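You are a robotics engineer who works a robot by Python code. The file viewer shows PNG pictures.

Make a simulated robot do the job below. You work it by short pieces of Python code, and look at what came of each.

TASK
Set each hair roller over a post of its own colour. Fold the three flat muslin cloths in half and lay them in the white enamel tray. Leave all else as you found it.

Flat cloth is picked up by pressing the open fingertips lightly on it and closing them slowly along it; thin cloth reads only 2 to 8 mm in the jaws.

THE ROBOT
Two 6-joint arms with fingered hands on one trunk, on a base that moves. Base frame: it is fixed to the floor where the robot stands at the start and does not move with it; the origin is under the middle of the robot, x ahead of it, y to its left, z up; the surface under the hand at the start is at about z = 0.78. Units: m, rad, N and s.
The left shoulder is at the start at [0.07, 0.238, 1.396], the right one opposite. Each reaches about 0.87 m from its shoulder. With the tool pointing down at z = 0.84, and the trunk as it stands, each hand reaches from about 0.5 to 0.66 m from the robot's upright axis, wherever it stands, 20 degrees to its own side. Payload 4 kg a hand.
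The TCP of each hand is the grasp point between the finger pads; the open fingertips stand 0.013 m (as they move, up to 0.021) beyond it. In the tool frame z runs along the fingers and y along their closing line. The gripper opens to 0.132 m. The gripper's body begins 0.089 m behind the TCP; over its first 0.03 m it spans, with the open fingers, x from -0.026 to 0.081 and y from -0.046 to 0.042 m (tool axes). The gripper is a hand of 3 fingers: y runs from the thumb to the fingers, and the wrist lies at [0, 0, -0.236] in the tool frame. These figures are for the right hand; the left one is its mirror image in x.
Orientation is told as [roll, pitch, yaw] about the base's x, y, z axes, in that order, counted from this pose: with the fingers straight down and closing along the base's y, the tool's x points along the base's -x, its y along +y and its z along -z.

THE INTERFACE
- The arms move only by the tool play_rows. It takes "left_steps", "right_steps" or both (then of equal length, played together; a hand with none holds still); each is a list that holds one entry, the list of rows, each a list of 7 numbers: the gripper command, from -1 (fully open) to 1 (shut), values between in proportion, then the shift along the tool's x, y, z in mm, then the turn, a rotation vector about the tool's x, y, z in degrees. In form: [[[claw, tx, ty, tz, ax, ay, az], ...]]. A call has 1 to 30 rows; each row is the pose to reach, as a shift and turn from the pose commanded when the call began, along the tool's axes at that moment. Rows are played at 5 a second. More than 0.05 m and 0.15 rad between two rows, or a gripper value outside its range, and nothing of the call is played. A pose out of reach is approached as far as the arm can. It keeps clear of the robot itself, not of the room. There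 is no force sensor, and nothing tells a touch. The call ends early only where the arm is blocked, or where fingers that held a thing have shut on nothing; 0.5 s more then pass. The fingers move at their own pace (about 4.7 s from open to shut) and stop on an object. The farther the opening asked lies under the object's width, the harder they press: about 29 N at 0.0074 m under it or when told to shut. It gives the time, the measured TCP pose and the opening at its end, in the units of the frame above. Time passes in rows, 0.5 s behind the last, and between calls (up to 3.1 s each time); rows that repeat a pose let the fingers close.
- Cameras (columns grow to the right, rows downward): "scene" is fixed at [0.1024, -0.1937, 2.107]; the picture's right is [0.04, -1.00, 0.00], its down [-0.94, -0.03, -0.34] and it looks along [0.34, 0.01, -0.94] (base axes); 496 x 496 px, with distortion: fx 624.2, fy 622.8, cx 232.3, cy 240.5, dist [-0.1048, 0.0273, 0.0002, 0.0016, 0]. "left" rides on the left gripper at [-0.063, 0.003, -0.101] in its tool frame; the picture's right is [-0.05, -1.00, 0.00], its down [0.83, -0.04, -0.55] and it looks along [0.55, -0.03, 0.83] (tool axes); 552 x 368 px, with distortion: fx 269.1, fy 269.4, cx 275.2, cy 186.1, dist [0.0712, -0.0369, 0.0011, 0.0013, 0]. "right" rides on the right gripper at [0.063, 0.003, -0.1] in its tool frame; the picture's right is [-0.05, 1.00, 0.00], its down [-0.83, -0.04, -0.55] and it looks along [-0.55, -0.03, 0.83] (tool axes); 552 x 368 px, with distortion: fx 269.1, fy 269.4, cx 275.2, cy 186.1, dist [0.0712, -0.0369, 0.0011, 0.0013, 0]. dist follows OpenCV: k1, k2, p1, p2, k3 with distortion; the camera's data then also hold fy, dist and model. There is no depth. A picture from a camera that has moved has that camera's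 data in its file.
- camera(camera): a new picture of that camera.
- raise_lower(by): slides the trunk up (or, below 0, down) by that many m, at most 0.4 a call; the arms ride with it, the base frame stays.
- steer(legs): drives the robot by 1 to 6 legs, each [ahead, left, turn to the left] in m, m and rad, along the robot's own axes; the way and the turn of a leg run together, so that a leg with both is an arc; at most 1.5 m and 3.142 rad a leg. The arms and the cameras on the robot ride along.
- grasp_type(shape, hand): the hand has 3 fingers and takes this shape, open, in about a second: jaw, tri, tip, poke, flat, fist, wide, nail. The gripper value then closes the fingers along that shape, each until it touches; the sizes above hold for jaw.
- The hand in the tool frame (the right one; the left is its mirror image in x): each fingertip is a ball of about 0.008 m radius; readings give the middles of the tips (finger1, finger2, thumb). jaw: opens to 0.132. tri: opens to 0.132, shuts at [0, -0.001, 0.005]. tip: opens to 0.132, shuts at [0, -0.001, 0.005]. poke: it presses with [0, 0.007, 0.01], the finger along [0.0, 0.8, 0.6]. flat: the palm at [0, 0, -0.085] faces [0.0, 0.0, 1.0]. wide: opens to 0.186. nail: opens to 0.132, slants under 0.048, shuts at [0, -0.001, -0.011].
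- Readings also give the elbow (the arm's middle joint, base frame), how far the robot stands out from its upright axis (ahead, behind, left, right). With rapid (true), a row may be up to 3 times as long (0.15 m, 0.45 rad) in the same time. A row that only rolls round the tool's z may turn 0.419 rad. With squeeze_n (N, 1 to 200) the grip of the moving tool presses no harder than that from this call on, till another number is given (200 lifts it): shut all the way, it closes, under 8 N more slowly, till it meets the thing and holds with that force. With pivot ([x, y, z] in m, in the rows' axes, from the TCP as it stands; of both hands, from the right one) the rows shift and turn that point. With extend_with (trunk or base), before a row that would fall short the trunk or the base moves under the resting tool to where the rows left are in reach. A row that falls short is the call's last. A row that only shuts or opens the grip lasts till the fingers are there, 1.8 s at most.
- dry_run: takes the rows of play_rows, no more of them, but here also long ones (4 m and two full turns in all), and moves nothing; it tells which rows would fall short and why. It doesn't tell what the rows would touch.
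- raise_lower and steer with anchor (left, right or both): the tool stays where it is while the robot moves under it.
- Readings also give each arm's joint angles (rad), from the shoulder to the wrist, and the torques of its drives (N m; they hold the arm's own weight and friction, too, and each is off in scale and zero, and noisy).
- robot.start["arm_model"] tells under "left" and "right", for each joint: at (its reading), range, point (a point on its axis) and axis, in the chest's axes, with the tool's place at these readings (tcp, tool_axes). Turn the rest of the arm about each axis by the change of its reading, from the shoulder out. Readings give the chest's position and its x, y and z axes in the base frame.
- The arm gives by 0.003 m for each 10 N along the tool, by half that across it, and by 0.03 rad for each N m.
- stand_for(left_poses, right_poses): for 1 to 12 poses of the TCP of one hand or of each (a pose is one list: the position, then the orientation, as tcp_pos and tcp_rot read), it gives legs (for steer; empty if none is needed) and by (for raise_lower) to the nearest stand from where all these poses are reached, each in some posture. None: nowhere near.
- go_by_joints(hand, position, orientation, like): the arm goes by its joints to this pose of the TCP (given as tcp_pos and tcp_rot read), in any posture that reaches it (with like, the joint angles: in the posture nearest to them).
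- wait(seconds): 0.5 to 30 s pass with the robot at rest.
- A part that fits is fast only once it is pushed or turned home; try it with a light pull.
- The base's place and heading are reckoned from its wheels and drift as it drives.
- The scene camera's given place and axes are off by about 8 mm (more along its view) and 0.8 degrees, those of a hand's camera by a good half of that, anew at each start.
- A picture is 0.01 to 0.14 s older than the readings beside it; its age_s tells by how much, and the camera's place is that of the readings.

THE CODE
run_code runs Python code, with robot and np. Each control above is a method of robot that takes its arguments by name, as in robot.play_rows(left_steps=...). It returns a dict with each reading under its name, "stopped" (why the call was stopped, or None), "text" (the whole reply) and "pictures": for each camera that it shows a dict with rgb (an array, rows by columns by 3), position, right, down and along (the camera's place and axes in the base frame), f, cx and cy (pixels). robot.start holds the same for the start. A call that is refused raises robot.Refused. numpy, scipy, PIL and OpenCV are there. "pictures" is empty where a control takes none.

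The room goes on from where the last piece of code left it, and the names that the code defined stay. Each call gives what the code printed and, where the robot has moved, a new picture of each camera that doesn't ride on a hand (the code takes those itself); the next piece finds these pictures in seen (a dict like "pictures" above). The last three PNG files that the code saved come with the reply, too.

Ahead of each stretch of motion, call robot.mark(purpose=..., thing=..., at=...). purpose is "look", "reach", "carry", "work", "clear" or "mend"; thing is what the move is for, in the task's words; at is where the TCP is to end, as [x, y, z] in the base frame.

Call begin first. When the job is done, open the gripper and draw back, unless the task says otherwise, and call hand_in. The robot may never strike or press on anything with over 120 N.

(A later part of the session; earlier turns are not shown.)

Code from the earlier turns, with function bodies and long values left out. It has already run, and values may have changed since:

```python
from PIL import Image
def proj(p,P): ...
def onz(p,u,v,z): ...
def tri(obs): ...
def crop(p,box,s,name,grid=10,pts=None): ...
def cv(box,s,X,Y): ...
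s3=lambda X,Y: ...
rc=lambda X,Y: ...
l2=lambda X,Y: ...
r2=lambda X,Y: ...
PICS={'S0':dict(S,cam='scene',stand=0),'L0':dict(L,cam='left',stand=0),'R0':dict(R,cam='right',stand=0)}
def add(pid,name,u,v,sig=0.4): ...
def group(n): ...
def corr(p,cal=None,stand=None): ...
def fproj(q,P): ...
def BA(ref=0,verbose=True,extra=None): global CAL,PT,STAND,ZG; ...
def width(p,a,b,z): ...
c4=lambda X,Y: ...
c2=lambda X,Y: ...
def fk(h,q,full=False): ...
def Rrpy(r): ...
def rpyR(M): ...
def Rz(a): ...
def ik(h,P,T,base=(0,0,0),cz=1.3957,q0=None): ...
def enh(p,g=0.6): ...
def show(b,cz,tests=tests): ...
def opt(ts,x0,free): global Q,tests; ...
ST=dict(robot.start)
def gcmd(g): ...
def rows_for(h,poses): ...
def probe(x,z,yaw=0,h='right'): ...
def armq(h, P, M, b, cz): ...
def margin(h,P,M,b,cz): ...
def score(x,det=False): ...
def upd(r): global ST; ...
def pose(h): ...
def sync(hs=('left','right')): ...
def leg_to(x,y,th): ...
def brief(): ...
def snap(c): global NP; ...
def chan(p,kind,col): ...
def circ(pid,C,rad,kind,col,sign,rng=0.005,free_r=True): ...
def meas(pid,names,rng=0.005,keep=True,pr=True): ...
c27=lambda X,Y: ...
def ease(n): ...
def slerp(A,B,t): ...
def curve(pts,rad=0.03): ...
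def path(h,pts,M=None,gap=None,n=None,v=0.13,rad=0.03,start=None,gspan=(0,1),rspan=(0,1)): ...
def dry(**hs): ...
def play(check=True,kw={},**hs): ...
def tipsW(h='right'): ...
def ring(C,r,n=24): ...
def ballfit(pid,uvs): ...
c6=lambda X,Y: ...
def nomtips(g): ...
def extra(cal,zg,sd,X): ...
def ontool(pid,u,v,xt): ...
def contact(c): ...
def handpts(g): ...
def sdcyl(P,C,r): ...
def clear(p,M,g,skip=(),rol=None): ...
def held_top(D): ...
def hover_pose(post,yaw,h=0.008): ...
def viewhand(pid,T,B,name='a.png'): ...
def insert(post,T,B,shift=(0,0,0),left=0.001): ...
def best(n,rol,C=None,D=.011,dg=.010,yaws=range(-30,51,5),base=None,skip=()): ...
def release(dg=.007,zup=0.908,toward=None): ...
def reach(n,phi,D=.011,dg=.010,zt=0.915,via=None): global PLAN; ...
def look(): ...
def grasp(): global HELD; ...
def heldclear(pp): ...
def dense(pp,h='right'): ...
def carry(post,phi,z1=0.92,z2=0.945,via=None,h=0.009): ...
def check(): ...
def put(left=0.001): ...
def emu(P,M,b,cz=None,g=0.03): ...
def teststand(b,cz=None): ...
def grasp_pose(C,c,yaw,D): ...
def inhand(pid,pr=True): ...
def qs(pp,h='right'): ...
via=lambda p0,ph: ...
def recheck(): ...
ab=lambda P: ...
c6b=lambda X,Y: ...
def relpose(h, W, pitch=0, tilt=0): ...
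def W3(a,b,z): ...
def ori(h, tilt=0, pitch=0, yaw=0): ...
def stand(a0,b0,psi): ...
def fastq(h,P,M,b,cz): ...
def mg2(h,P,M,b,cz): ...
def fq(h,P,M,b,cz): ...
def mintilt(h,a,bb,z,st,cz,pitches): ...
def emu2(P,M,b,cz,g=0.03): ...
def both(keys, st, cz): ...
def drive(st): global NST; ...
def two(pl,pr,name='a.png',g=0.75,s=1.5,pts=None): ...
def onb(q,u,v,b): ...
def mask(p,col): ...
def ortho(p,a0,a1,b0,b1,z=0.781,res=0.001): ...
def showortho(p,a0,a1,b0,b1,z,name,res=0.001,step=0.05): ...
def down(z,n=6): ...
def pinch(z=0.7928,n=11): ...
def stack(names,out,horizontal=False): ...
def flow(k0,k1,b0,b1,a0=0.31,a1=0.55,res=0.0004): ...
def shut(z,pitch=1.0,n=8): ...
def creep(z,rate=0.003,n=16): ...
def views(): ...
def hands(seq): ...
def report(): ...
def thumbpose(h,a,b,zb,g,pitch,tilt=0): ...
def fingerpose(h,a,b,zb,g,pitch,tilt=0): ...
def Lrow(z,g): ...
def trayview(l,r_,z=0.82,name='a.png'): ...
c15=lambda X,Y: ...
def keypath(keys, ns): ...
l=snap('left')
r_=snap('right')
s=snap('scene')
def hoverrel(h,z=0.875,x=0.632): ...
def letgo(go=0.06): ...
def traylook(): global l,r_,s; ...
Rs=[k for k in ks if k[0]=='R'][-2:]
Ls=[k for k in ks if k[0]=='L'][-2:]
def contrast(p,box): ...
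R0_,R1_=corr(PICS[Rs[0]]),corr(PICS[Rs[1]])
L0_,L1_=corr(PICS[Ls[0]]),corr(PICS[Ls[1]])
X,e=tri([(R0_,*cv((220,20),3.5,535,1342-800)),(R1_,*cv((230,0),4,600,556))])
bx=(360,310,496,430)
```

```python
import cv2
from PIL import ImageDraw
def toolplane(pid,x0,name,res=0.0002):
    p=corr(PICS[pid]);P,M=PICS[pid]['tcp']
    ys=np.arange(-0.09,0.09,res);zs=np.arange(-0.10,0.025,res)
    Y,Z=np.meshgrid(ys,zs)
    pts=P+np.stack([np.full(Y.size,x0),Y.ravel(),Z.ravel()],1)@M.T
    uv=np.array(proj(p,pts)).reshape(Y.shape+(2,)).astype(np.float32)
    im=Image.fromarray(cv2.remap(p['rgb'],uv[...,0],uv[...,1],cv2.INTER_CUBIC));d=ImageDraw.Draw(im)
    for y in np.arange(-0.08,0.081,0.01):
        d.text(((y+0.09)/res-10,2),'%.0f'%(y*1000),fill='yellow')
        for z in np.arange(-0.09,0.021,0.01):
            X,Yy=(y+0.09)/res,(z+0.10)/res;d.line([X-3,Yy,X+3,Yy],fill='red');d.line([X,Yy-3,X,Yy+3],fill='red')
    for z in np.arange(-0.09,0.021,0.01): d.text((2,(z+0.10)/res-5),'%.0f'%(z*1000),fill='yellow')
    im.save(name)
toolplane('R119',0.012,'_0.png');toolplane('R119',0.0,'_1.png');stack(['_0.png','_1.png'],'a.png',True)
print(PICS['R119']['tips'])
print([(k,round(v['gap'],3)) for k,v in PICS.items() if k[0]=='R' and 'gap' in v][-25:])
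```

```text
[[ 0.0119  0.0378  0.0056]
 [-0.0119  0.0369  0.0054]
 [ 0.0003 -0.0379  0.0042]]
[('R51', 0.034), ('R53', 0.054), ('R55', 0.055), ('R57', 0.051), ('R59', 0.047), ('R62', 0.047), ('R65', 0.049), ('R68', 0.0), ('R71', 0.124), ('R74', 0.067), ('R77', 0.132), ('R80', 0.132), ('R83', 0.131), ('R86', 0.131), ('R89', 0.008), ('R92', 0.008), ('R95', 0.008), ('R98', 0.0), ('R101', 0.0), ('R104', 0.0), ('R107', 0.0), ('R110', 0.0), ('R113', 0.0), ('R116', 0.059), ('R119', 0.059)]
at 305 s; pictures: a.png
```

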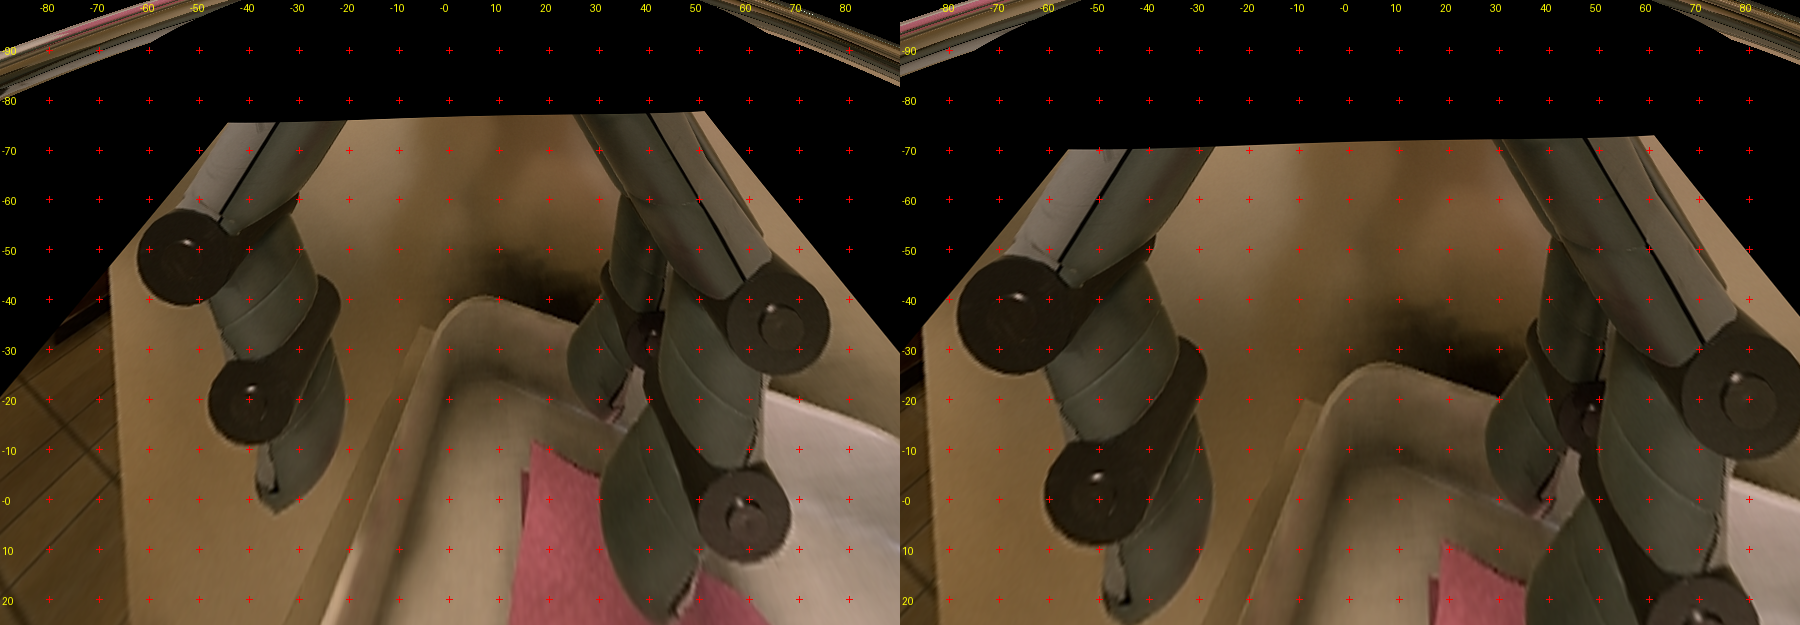

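```python
cp=ST['chest position'];th=ST['robot x, y, heading'][2];NOW=(cp[0]-.0073*np.cos(th),cp[1]-.0073*np.sin(th),th)
def chk(h,P,M,st=None,cz=1.24):
    q,m=mg2(h,P,M,NOW if st is None else st,cz);return round(m,3)
print('left stroke')
for pt in(-8,-12,-16,-20):
    print(pt,[(tl,[chk('left',*fingerpose('left',a,-0.452,0.786,0.036,pt,tl)[:2]) for a in(0.40,0.455)]) for tl in(0,3,6,9)])
print('left pinch')
for a in(0.355,0.37,0.385):
  for b in(-0.455,-0.47):
    print(a,b,[(tl,chk('left',W3(a,b,0.80),ori('left',tl,0))) for tl in(6,9,12,15,18)])
print('right pinch')
for a in(0.37,0.385):
  for b in(-0.63,-0.645):
    print(a,b,[(pt,chk('right',W3(a,b,0.80),ori('right',0,pt))) for pt in(0,3,6,9,12)])
print('right far')
for a,z in((0.51,0.905),(0.52,0.905),(0.46,0.885),(0.41,0.845),(0.38,0.815)):
    print(a,z,[(pt,chk('right',W3(a,-0.645,z),ori('right',-1,pt))) for pt in(10,15,20,25,30,35,40,45)])
```

```text
left stroke
-8 [(0, [np.float64(0.087), -1]), (3, [np.float64(0.088), -1]), (6, [np.float64(0.093), -1]), (9, [np.float64(0.1), -1])]
-12 [(0, [-1, -1]), (3, [np.float64(0.046), -1]), (6, [np.float64(0.086), -1]), (9, [np.float64(0.113), -1])]
-16 [(0, [-1, -1]), (3, [-1, -1]), (6, [-1, -1]), (9, [-1, -1])]
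-20 [(0, [-1, -1]), (3, [-1, -1]), (6, [-1, -1]), (9, [-1, -1])]
left pinch
0.355 -0.455 [(6, np.float64(-0.051)), (9, np.float64(-0.039)), (12, np.float64(-0.026)), (15, np.float64(-0.011)), (18, np.float64(0.005))]
0.355 -0.47 [(6, np.float64(-0.063)), (9, np.float64(-0.053)), (12, np.float64(-0.041)), (15, np.float64(-0.028)), (18, np.float64(-0.014))]
0.37 -0.455 [(6, np.float64(-0.011)), (9, np.float64(-0.0)), (12, np.float64(0.012)), (15, np.float64(0.026)), (18, np.float64(0.041))]
0.37 -0.47 [(6, np.float64(-0.021)), (9, np.float64(-0.013)), (12, np.float64(-0.002)), (15, np.float64(0.01)), (18, np.float64(0.024))]
0.385 -0.455 [(6, np.float64(0.029)), (9, np.float64(0.039)), (12, np.float64(0.05)), (15, np.float64(0.062)), (18, np.float64(0.076))]
0.385 -0.47 [(6, np.float64(0.02)), (9, np.float64(0.028)), (12, np.float64(0.037)), (15, np.float64(0.048)), (18, np.float64(0.06))]
right pinch
0.37 -0.63 [(0, -1), (3, np.float64(0.089)), (6, np.float64(0.089)), (9, np.float64(0.064)), (12, np.float64(0.044))]
0.37 -0.645 [(0, -1), (3, np.float64(0.083)), (6, np.float64(0.118)), (9, np.float64(0.095)), (12, np.float64(0.075))]
0.385 -0.63 [(0, -1), (3, -1), (6, np.float64(0.073)), (9, np.float64(0.095)), (12, np.float64(0.071))]
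0.385 -0.645 [(0, -1), (3, -1), (6, np.float64(0.065)), (9, np.float64(0.124)), (12, np.float64(0.101))]
right far
0.51 0.905 [(10, -1), (15, -1), (20, -1), (25, -1), (30, -1), (35, np.float64(0.093)), (40, np.float64(0.122)), (45, np.float64(0.095))]
0.52 0.905 [(10, -1), (15, -1), (20, -1), (25, -1), (30, -1), (35, -1), (40, np.float64(0.108)), (45, np.float64(0.114))]
0.46 0.885 [(10, -1), (15, -1), (20, np.float64(0.076)), (25, np.float64(0.124)), (30, np.float64(0.091)), (35, np.float64(0.064)), (40, np.float64(0.041)), (45, np.float64(0.022))]
0.41 0.845 [(10, np.float64(0.093)), (15, np.float64(0.106)), (20, np.float64(0.072)), (25, np.float64(0.044)), (30, np.float64(0.02)), (35, np.float64(-0.0)), (40, np.float64(-0.017)), (45, np.float64(-0.031))]
0.38 0.815 [(10, np.float64(0.093)), (15, np.float64(0.06)), (20, np.float64(0.033)), (25, np.float64(0.009)), (30, np.float64(-0.012)), (35, np.float64(-0.029)), (40, np.float64(-0.043)), (45, np.float64(-0.046))]
at 305 s; pictures: none, as the robot has not moved
```

```python
THING='pink muslin cloth'
P1=thumbpose('left',0.402,-0.452,0.7860,0.014,12,13)
print(chk('left',*P1[:2]),chk('left',*thumbpose('left',0.447,-0.452,0.7860,0.014,16,11)[:2]))
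L_=path('left',[P1[0]+[0,0,0.035],P1[0]],P1[1],0.014,n=14,gspan=(0,0.62),rspan=(0,0.7))
PRh=W3(0.376,-0.638,0.85)
R_=path('right',[PRh],ori('right',0,5),0.033,n=14)
robot.mark(purpose='mend',thing=THING,at=P1[0].tolist())
play(left=L_,right=R_)
print([ab(t).round(4) for t in tipsW('left')])
traylook()
```

```text
0.019 0.082
left t 308.6 pos [ 0.3367 -0.5141  0.8036] err mm [-0.7 -0.9  1.5] deg [-0.02 -0.06 -0.04] gap 0.014 cz 1.2406
right t 308.6 pos [ 0.2658 -0.6914  0.8504] err mm [-0.8 -0.5  0.4] deg [ 0.17 -0.01 -0.11] gap 0.0337 cz 1.2406
[array([ 0.431 , -0.4652,  0.8047]), array([ 0.4324, -0.4409,  0.7995]), array([ 0.4029, -0.4532,  0.7972])]
at 309 s; pictures: scene, a.png, b.png
```

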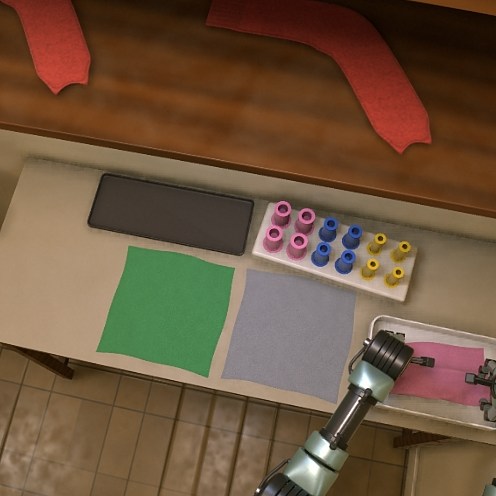

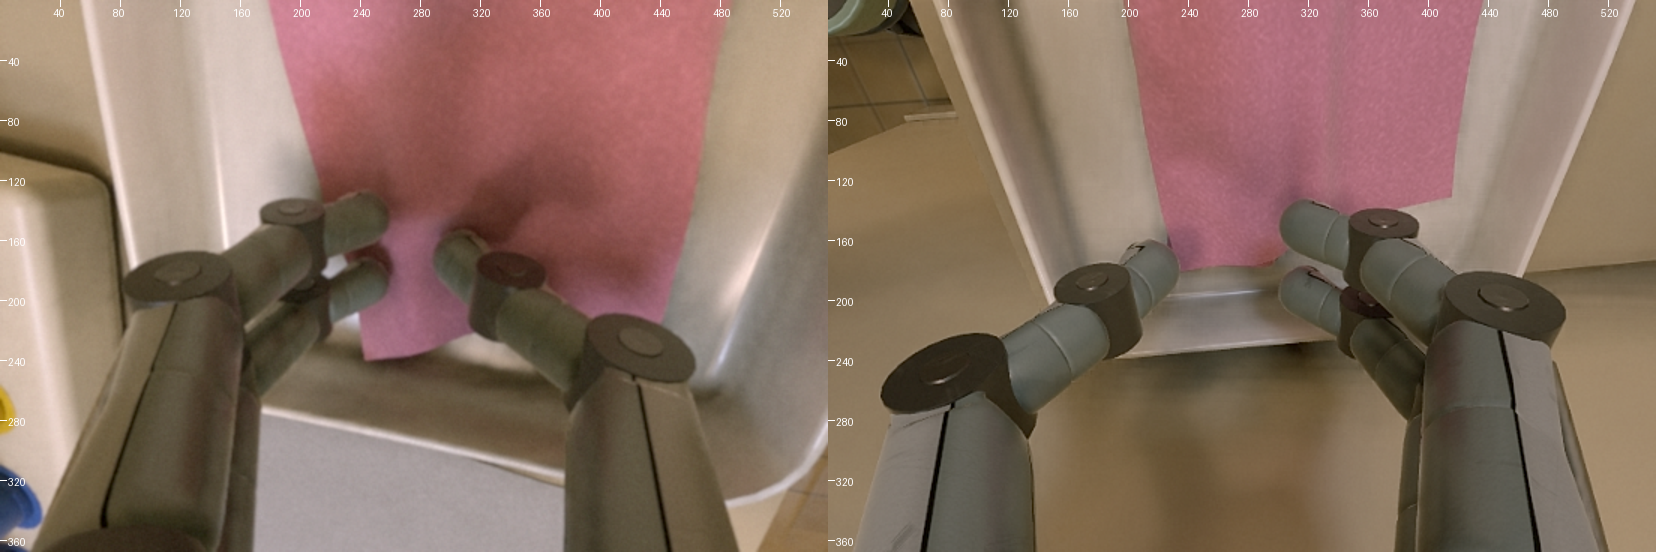

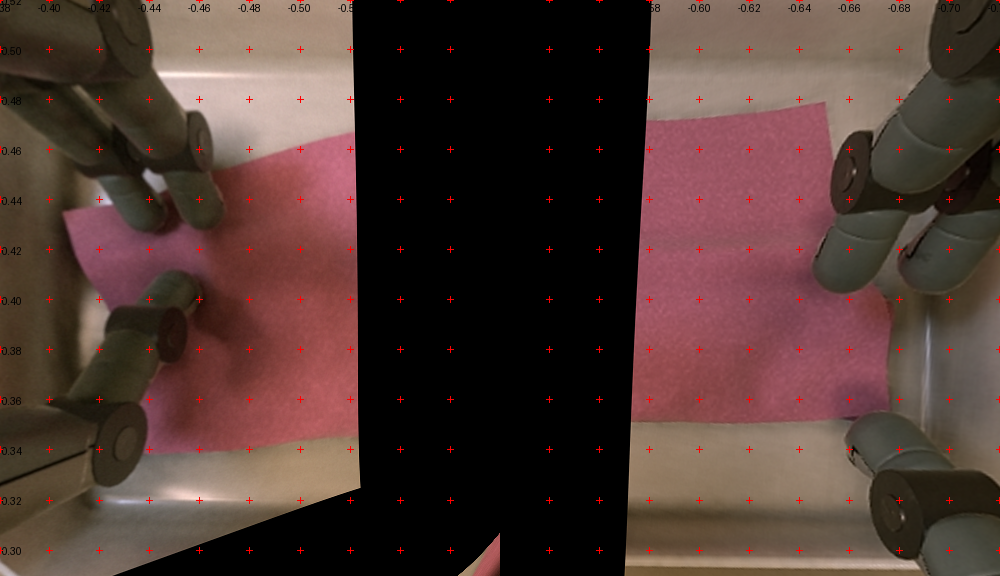

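```python
n=8;L_=[]
for t in ease(n): L_.append(thumbpose('left',0.402+0.046*t,-0.452-0.002*t,0.7853,0.014,12+4*t,13-2*t))
PLh=W3(0.378,-0.457,0.845)
L_+=path('left',[L_[-1][0]+[0,0,0.035],PLh],ori('left',13,0),0.033,n=10,start=L_[-1],rad=0.02,gspan=(0.3,1),rspan=(0.2,1))
robot.mark(purpose='mend',thing=THING,at=PLh.tolist())
play(left=L_)
traylook()
```

```text
left t 312.8 pos [ 0.2978 -0.5134  0.8447] err mm [-0.4 -0.7 -0.3] deg [-0.12  0.02  0.01] gap 0.0319 cz 1.2405
at 313 s; pictures: scene, a.png, b.png
```

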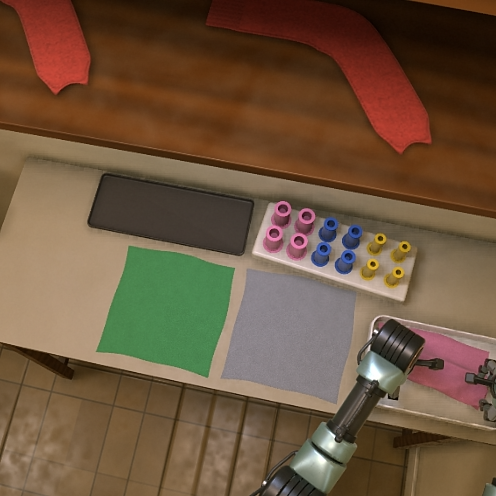

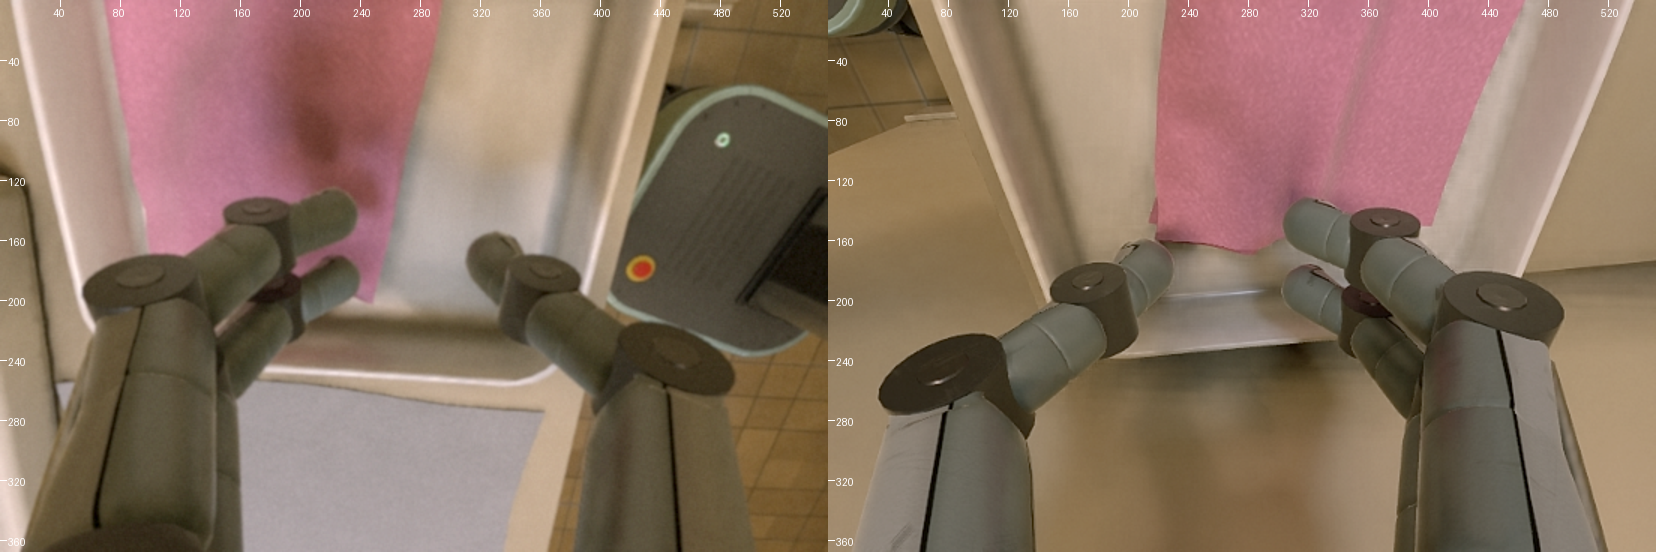

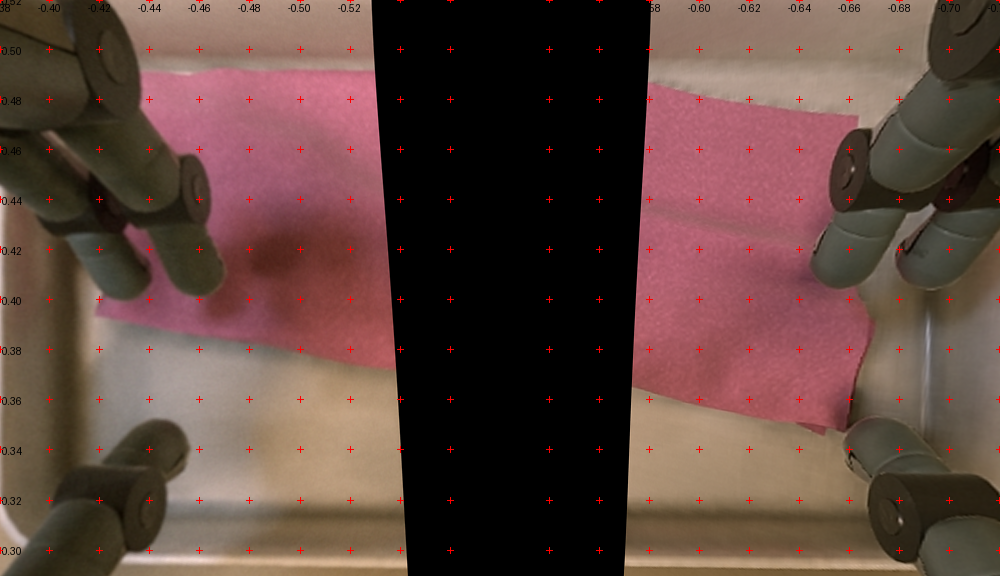

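```python
print(l,r_,s)
crop(PICS[r_],(200,60,440,200),5,'a.png',20)
crop(PICS[l],(60,0,320,230),4,'b.png',20)
showortho(corr(PICS[s]),0.28,0.54,-0.74,-0.36,0.79,'c.png',0.0004,0.02)
```

```text
L124 R125 S126
at 313 s; pictures: a.png, b.png, c.png
```

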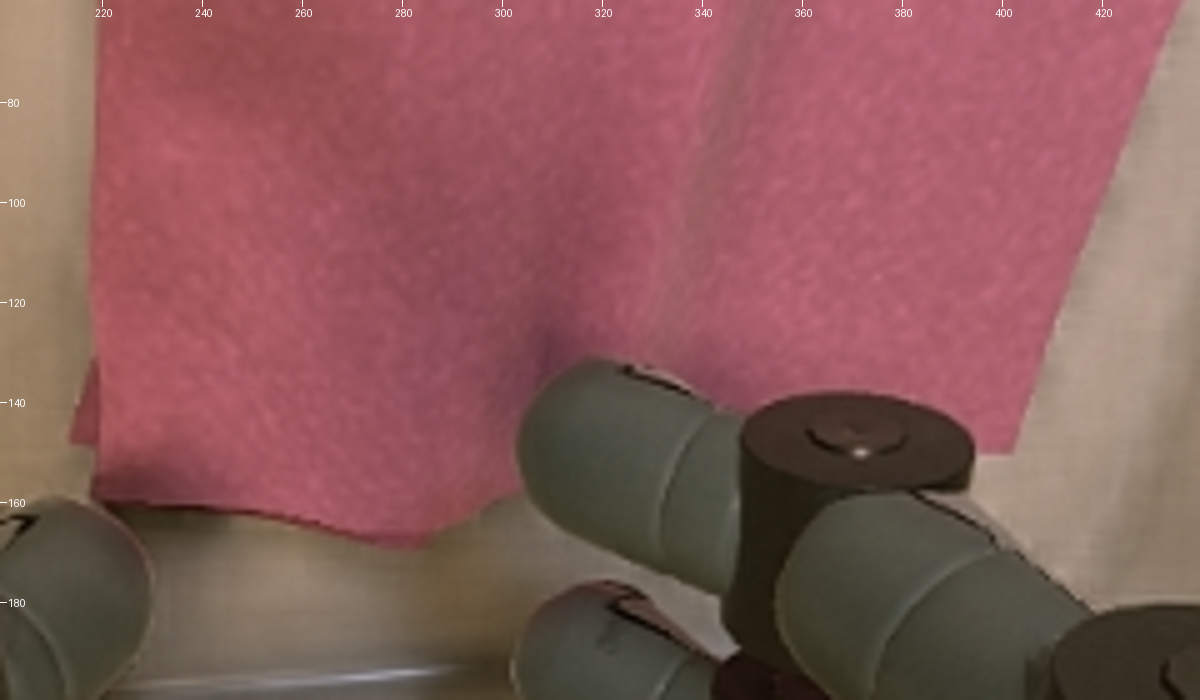

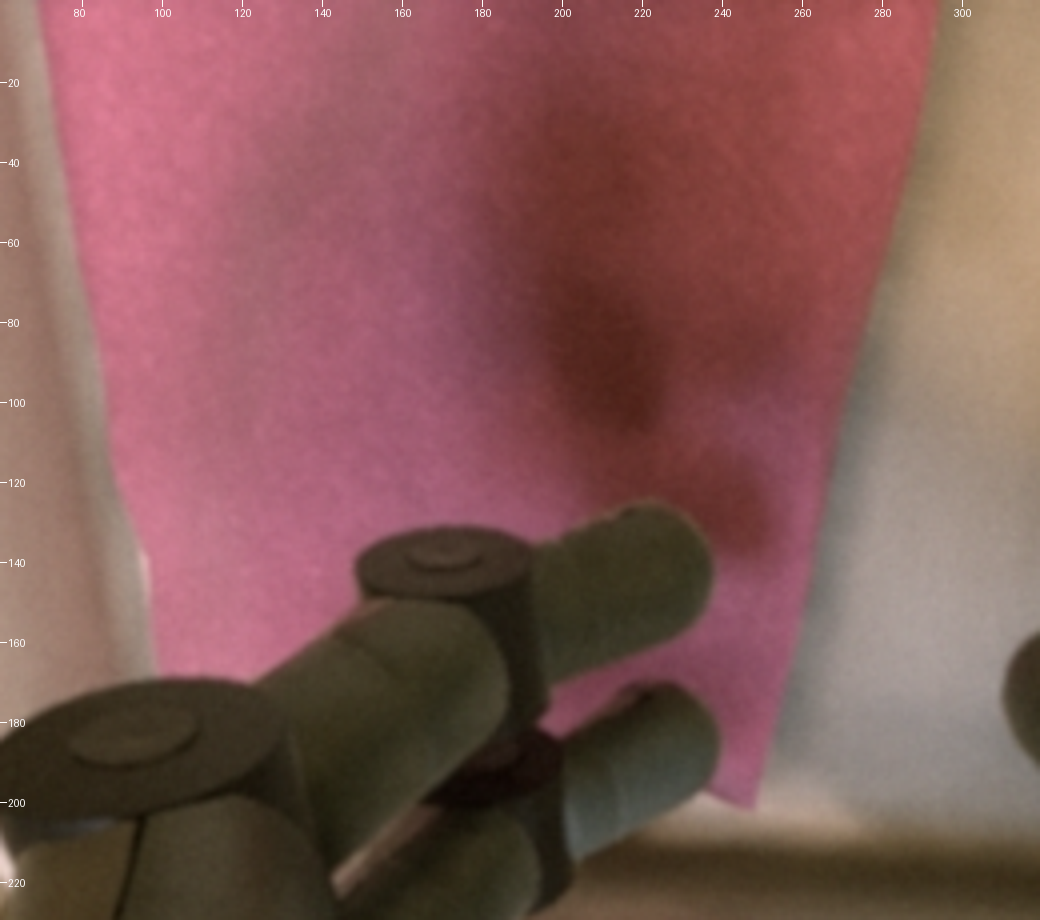

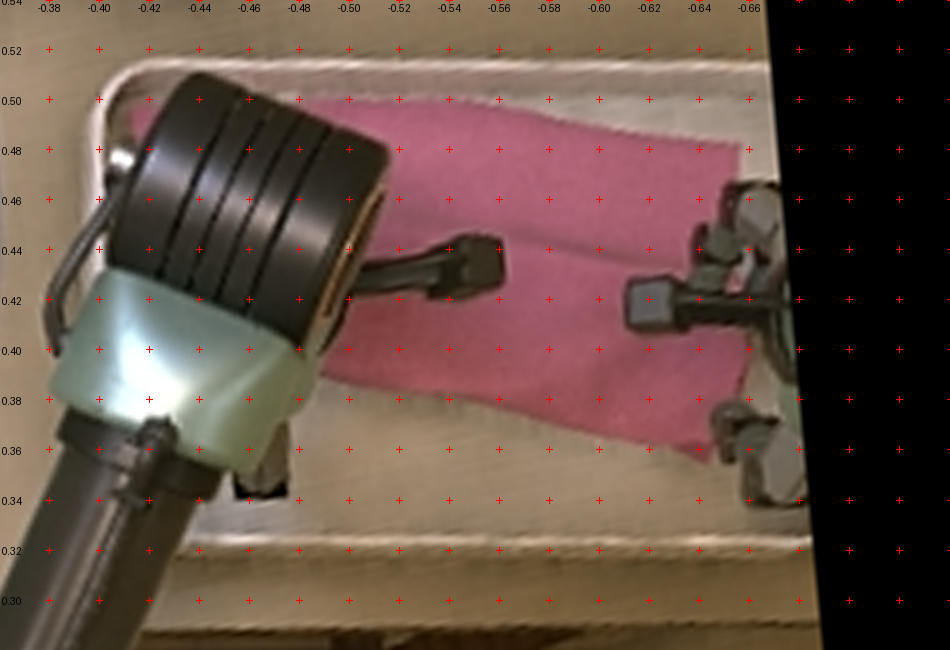

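```python
print([(k,ab(v['tcp'][0]).round(3),v['gap']) for k,v in PICS.items() if 'tcp' in v and int(k[1:])>=97])
two('L106','R107','a.png');two('L109','R110','b.png');two('L112','R113','c.png')
```

```text
[('L97', array([0.417, 0.415, 0.795]), 0.0056), ('R98', array([0.399, 0.213, 0.796]), 0.0002), ('L100', array([0.423, 0.414, 0.825]), 0.0045), ('R101', array([0.405, 0.213, 0.825]), 0.0), ('L103', array([0.475, 0.415, 0.954]), 0.0043), ('R104', array([0.476, 0.214, 0.954]), 0.0), ('L106', array([ 0.444, -0.456,  0.954]), 0.0043), ('R107', array([ 0.385, -0.648,  0.954]), 0.0), ('L109', array([ 0.468, -0.45 ,  0.92 ]), 0.0041), ('R110', array([ 0.468, -0.651,  0.92 ]), 0.0), ('L112', array([ 0.36 , -0.45 ,  0.804]), 0.0041), ('R113', array([ 0.36 , -0.65 ,  0.804]), 0.0), ('L115', array([ 0.401, -0.435,  0.875]), 0.0589), ('R116', array([ 0.341, -0.626,  0.875]), 0.0585), ('L118', array([ 0.401, -0.435,  0.875]), 0.0589), ('R119', array([ 0.341, -0.626,  0.875]), 0.0585), ('L121', array([ 0.416, -0.452,  0.804]), 0.014), ('R122', array([ 0.375, -0.639,  0.85 ]), 0.0337), ('L124', array([ 0.378, -0.458,  0.845]), 0.0319), ('R125', array([ 0.376, -0.638,  0.85 ]), 0.0329)]
at 313 s; pictures: a.png, b.png, c.png
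```

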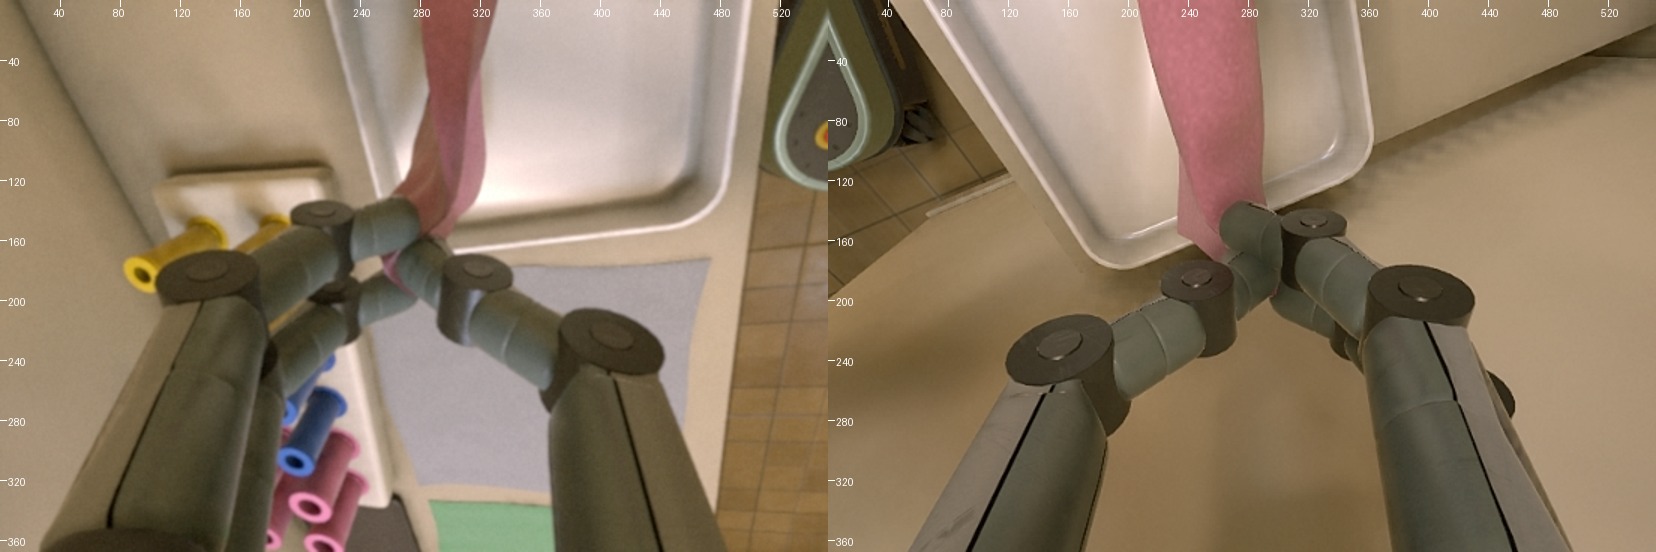

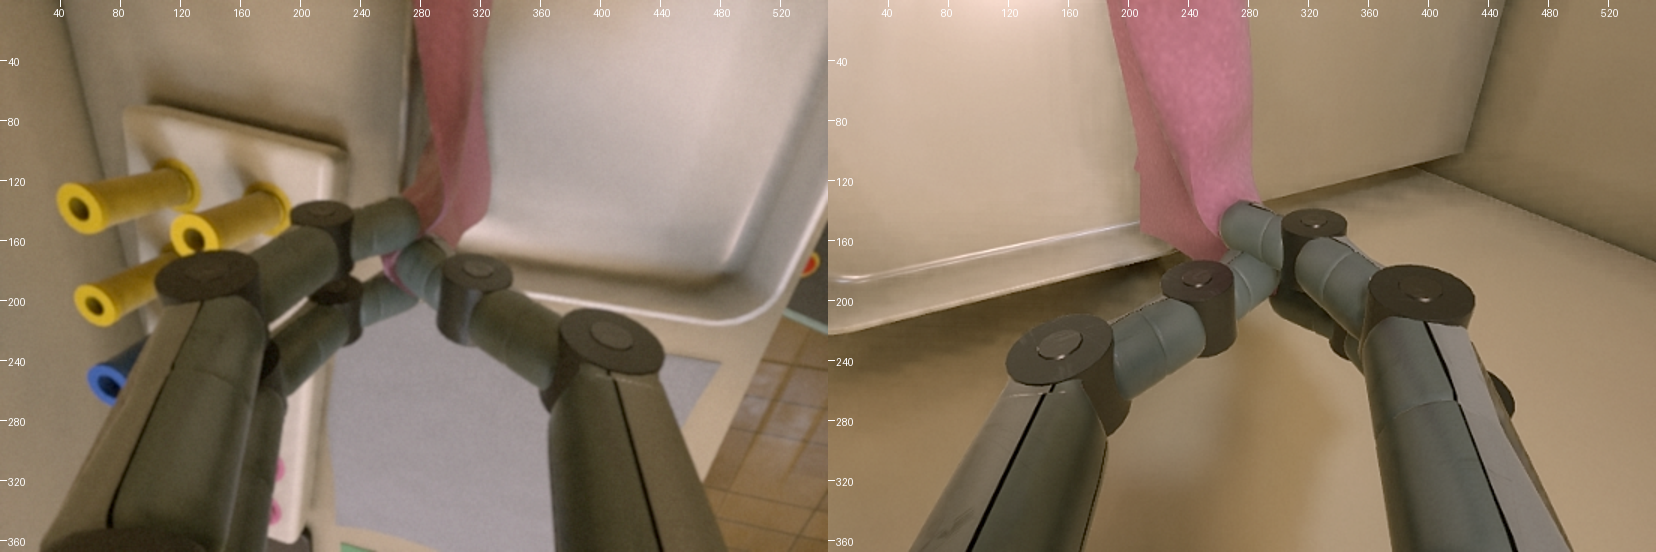

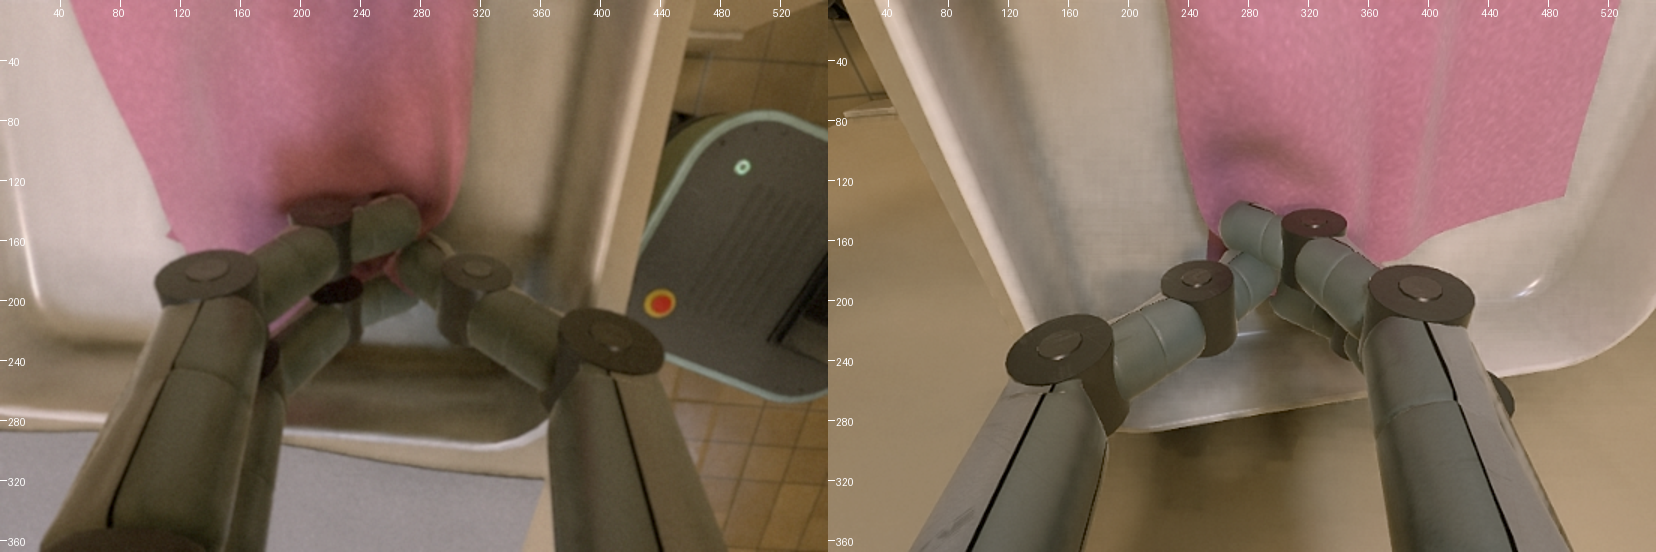

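```python
print({k:v for k,v in ST.items() if k not in('text','pictures') and ('stand' in k or 'out' in k or 'elbow' in k)})
print(list(ST.keys()))
p=corr(PICS['S126'])
for uv in[(394,436),(394,446),(410,446),(410,470),(405,490),(70,376),(72,368)]:
    print(uv,ab(onz(p,uv,0.0)).round(3) if np.ndim(onz(p,uv,0.0))==1 else onz(p,uv,0.0))
crop(enh(PICS['S126'],0.6),(330,390,496,496),6,'a.png',10)
showortho(corr(PICS['L124']),-0.35,0.45,-0.8,0.1,0.25,'b.png',0.001,0.05)
showortho(corr(PICS['R119']),-0.35,0.45,-0.9,0.0,0.25,'c.png',0.001,0.05)
```

```text
{'left_elbow': [0.044, -0.287, 1.016], 'right_elbow': [-0.061, -0.596, 1.072], 'stands out': [0.73, 0.26, 0.3, 0.3], "right joints allow a turn about the tool's z of": [3.142, -2.793], "left joints allow a turn about the tool's z of": [3.316, -2.443]}
['stopped', 'text', 't', 'left_tcp_pos', 'left_tcp_rot', 'left_finger_gap', 'left_shape', 'left_fingertips', 'left_joint angles', 'left_joint torques', 'left_elbow', 'right_tcp_pos', 'right_tcp_rot', 'right_finger_gap', 'right_shape', 'right_fingertips', 'right_joint angles', 'right_joint torques', 'right_elbow', 'trunk travel left (down, up)', 'robot x, y, heading', 'stands out', 'chest position', 'chest axes', 'pictures', 'arm_model', "right joints allow a turn about the tool's z of", "left joints allow a turn about the tool's z of", 'stopped in row 2 (right hand)', 'stopped in row 2 (left hand)']
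Traceback (most recent call last):
  File "code98", line 6, in <module>
    print(uv,ab(onz(p,uv,0.0)).round(3) if np.ndim(onz(p,uv,0.0))==1 else onz(p,uv,0.0))
                                                   ~~~^^^^^^^^^^
TypeError: onz() missing 1 required positional argument: 'z'
at 313 s; pictures: none, as the robot has not moved
```

```python
p=corr(PICS['S126'])
for uv in[(394,436),(394,446),(410,446),(410,470),(405,490),(70,376),(72,368)]:
    print(uv,ab(onz(p,*uv,0.0)).round(3))
crop(enh(PICS['S126'],0.6),(330,390,496,496),6,'a.png',10)
showortho(corr(PICS['L124']),-0.35,0.45,-0.8,0.1,0.25,'b.png',0.001,0.05)
showortho(corr(PICS['R119']),-0.35,0.45,-0.9,0.0,0.25,'c.png',0.001,0.05)
```

```text
(394, 436) [ 0.343 -0.656  0.   ]
(394, 446) [ 0.312 -0.661  0.   ]
(410, 446) [ 0.322 -0.712  0.   ]
(410, 470) [ 0.248 -0.723  0.   ]
(405, 490) [ 0.183 -0.716  0.   ]
(70, 376) [0.303 0.44  0.   ]
(72, 368) [0.33  0.441 0.   ]
at 313 s; pictures: a.png, b.png, c.png
```

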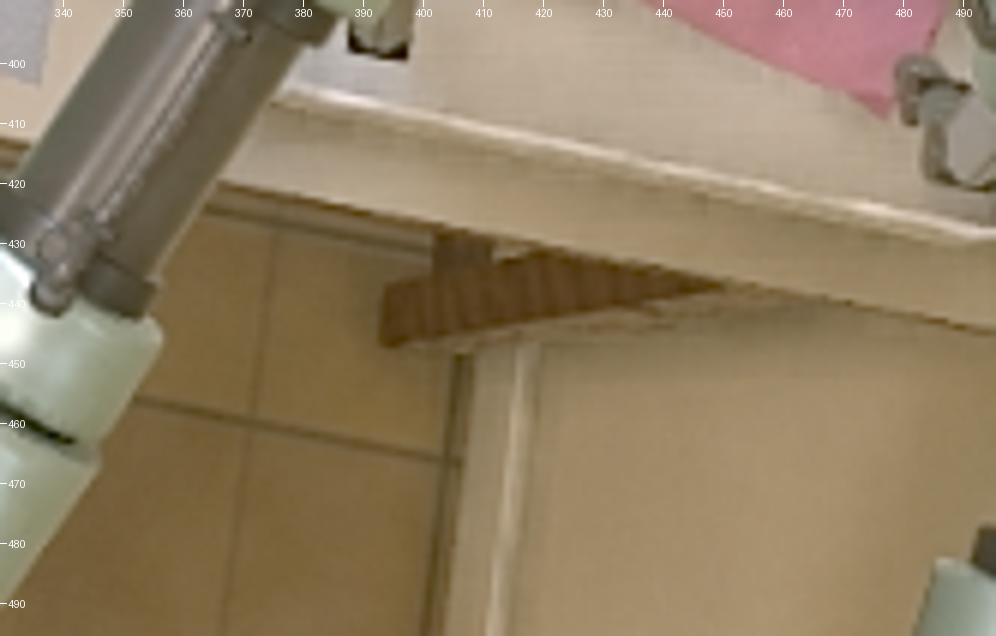

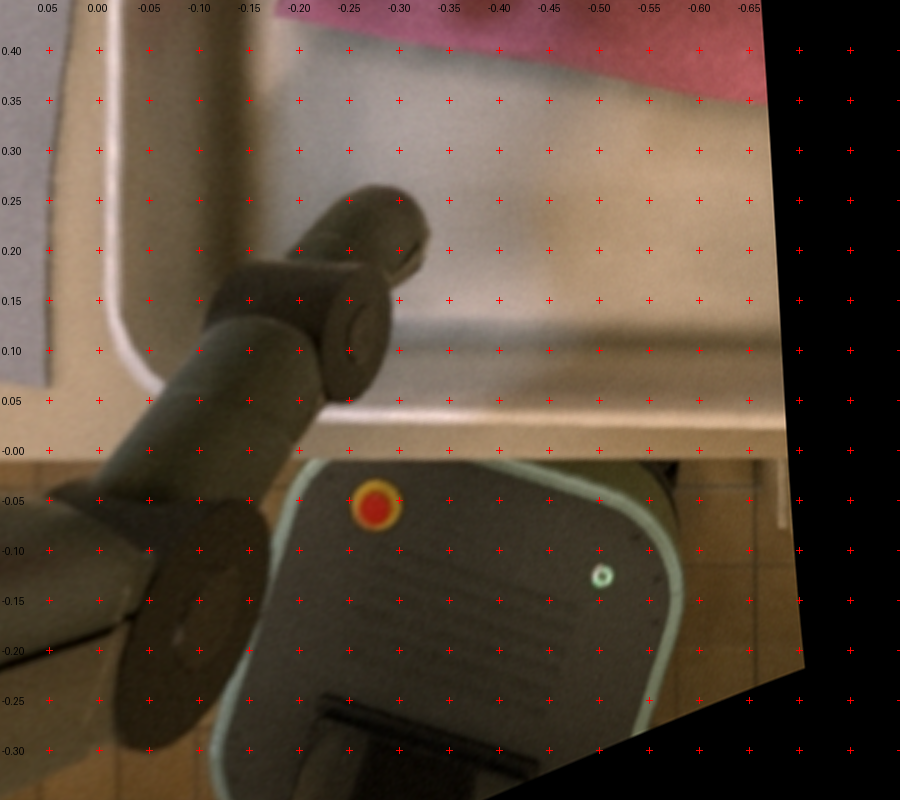

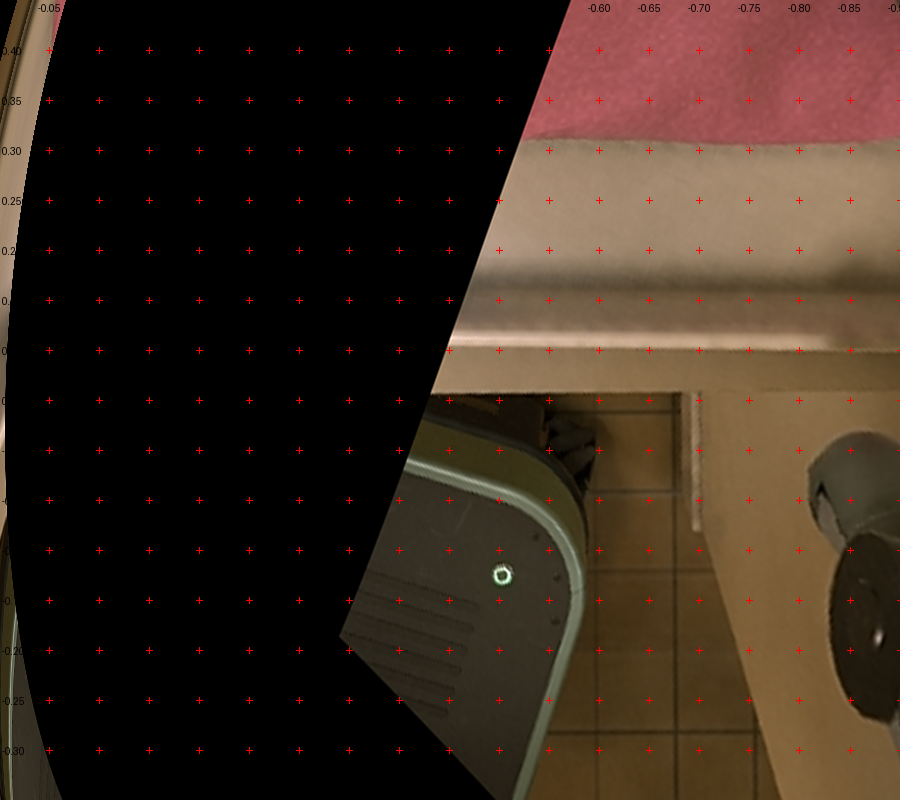

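```python
A={'left':(0.412,-0.452,10,13),'right':(0.368,-0.632,12,0)}
o={}
for h,(a,b,pt,tl) in A.items():
    P=thumbpose(h,a,b,0.7858,0.033,pt,tl)
    o[h]=path(h,[P[0]+[0,0,0.025],P[0]],P[1],0.033,n=7,rspan=(0,0.75),rad=0.015)
    o[h]+=[thumbpose(h,a-0.024*t,b-0.008*t,0.7855,0.033,pt,tl) for t in ease(5)]
    print(h,chk(h,*o[h][-1][:2]))
H={'left':(W3(0.385,-0.447,0.85),ori('left',10,2)),'right':(W3(0.367,-0.645,0.85),ori('right',0,2))}
for h in o:
    print(h,chk(h,*H[h]))
    o[h]+=path(h,[o[h][-1][0]+[0,0,0.025],H[h][0]],H[h][1],0.05,n=7,start=o[h][-1],rad=0.015,gspan=(0.25,1),rspan=(0.25,1))
robot.mark(purpose='mend',thing=THING,at=H['right'][0].tolist())
play(**o)
traylook()
```

```text
left 0.019
right 0.061
left 0.022
right 0.132
left t 316.9 pos [ 0.3064 -0.505   0.8501] err mm [-0.3 -1.   0.1] deg [-0.13 -0.24 -0.28] gap 0.0499 cz 1.2405
right t 316.9 pos [ 0.2566 -0.6966  0.8506] err mm [ 0.1 -0.3  0.6] deg [ 0.21 -0.16 -0.17] gap 0.049 cz 1.2405
at 317 s; pictures: scene, a.png, b.png
```

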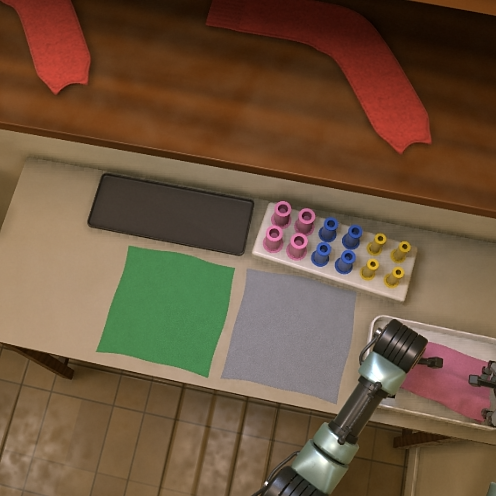

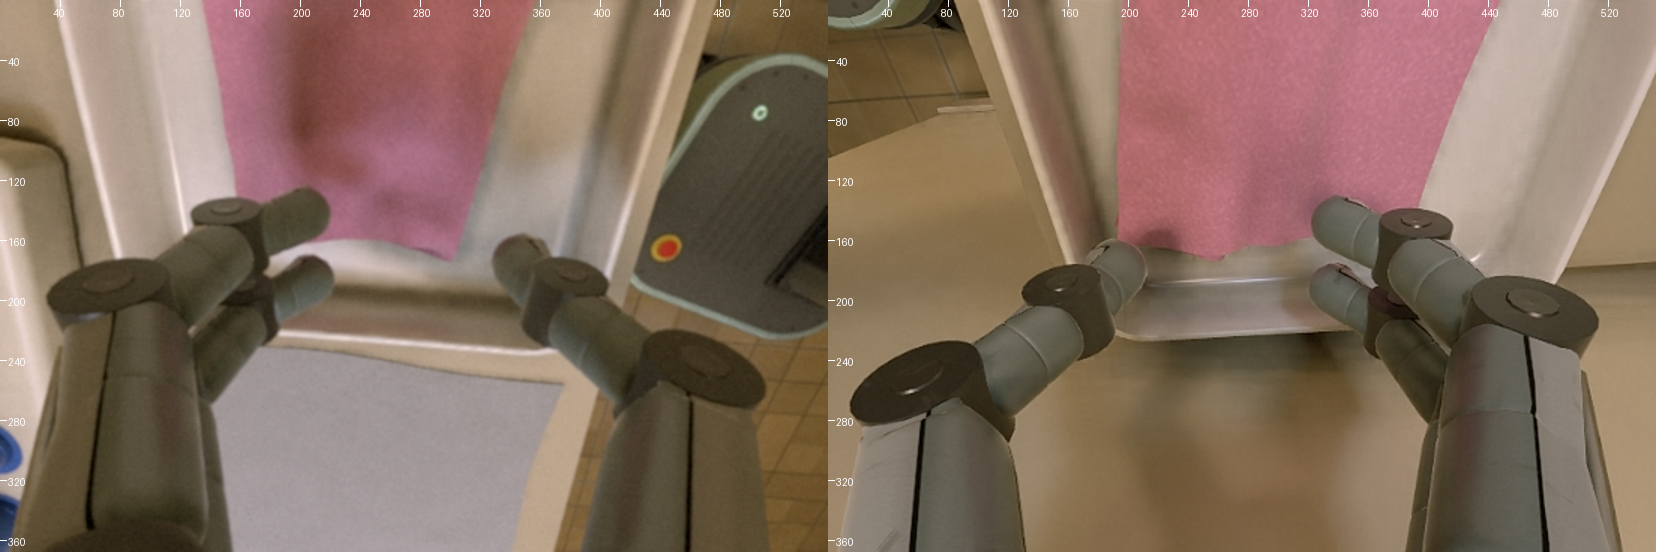

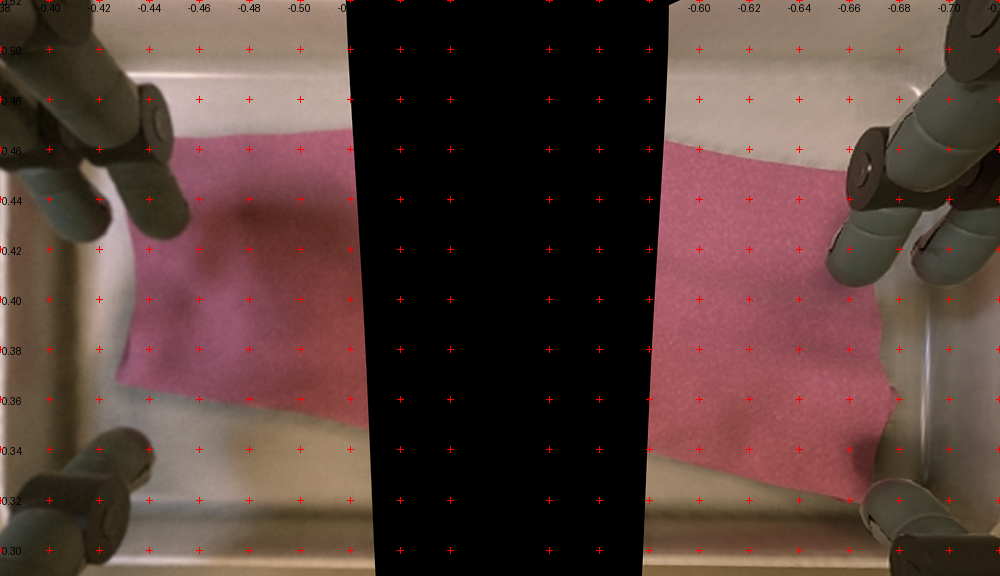

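```python
PP=[('left',W3(0.443,-0.445,0.80),ori('left',10,2)),('left',W3(0.420,-0.447,0.80),ori('left',10,2)),
    ('right',W3(0.428,-0.648,0.80),ori('right',0,0)),('right',W3(0.405,-0.648,0.80),ori('right',0,0))]
res=[]
for b0 in(-0.342,-0.36,-0.375):
  for psi in(-12,-15,-17.3,-20):
    for a0 in(-0.19,-0.18,-0.17,-0.16):
      for cz in(1.24,):
        m=[chk(h,P,M,stand(a0,b0,psi),cz) for h,P,M in PP];res.append((min(m),a0,b0,psi,cz,m))
res.sort(key=lambda t:-t[0])
for t in res[:10]: print(t[1:5],np.array(t[5]))
for cz in(1.18,1.21,1.24,1.27):
    print(cz,[(a0,np.array([chk(h,P,M,stand(a0,-0.36,-17.3),cz) for h,P,M in PP])) for a0 in(-0.19,-0.175,-0.16)])
```

```text
(-0.16, -0.375, -20, 1.24) [0.079 0.023 0.042 0.002]
(-0.17, -0.375, -17.3, 1.24) [0.057 0.    0.055 0.048]
(-0.16, -0.36, -20, 1.24) [ 0.057 -0.001  0.035  0.032]
(-0.18, -0.375, -15, 1.24) [ 0.047 -0.011  0.055  0.092]
(-0.17, -0.36, -17.3, 1.24) [ 0.038 -0.021  0.049  0.078]
(-0.16, -0.375, -17.3, 1.24) [ 0.034 -0.024  0.079  0.028]
(-0.19, -0.375, -12, 1.24) [ 0.033 -0.028  0.074  0.143]
(-0.18, -0.36, -15, 1.24) [ 0.03  -0.03   0.049  0.121]
(-0.17, -0.375, -15, 1.24) [ 0.023 -0.036  0.11   0.072]
(-0.17, -0.342, -17.3, 1.24) [ 0.017 -0.043  0.037  0.114]
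1.18 [(-0.19, array([ 0.081,  0.023, -1.   ,  0.104])), (-0.175, array([ 0.045, -0.015,  0.118,  0.074])), (-0.16, array([ 0.008, -0.055,  0.089,  0.048]))]
1.21 [(-0.19, array([ 0.081,  0.024, -1.   ,  0.112])), (-0.175, array([ 0.046, -0.013,  0.079,  0.079])), (-0.16, array([ 0.01 , -0.052,  0.095,  0.051]))]
1.24 [(-0.19, array([ 0.085,  0.028, -1.   ,  0.07 ])), (-0.175, array([ 0.05 , -0.008, -1.   ,  0.089])), (-0.16, array([ 0.014, -0.046,  0.107,  0.059]))]
1.27 [(-0.19, array([ 0.093,  0.036, -1.   , -1.   ])), (-0.175, array([ 0.057, -0.   , -1.   ,  0.091])), (-0.16, array([ 0.022, -0.037,  0.04 ,  0.072]))]
at 317 s; pictures: none, as the robot has not moved
```

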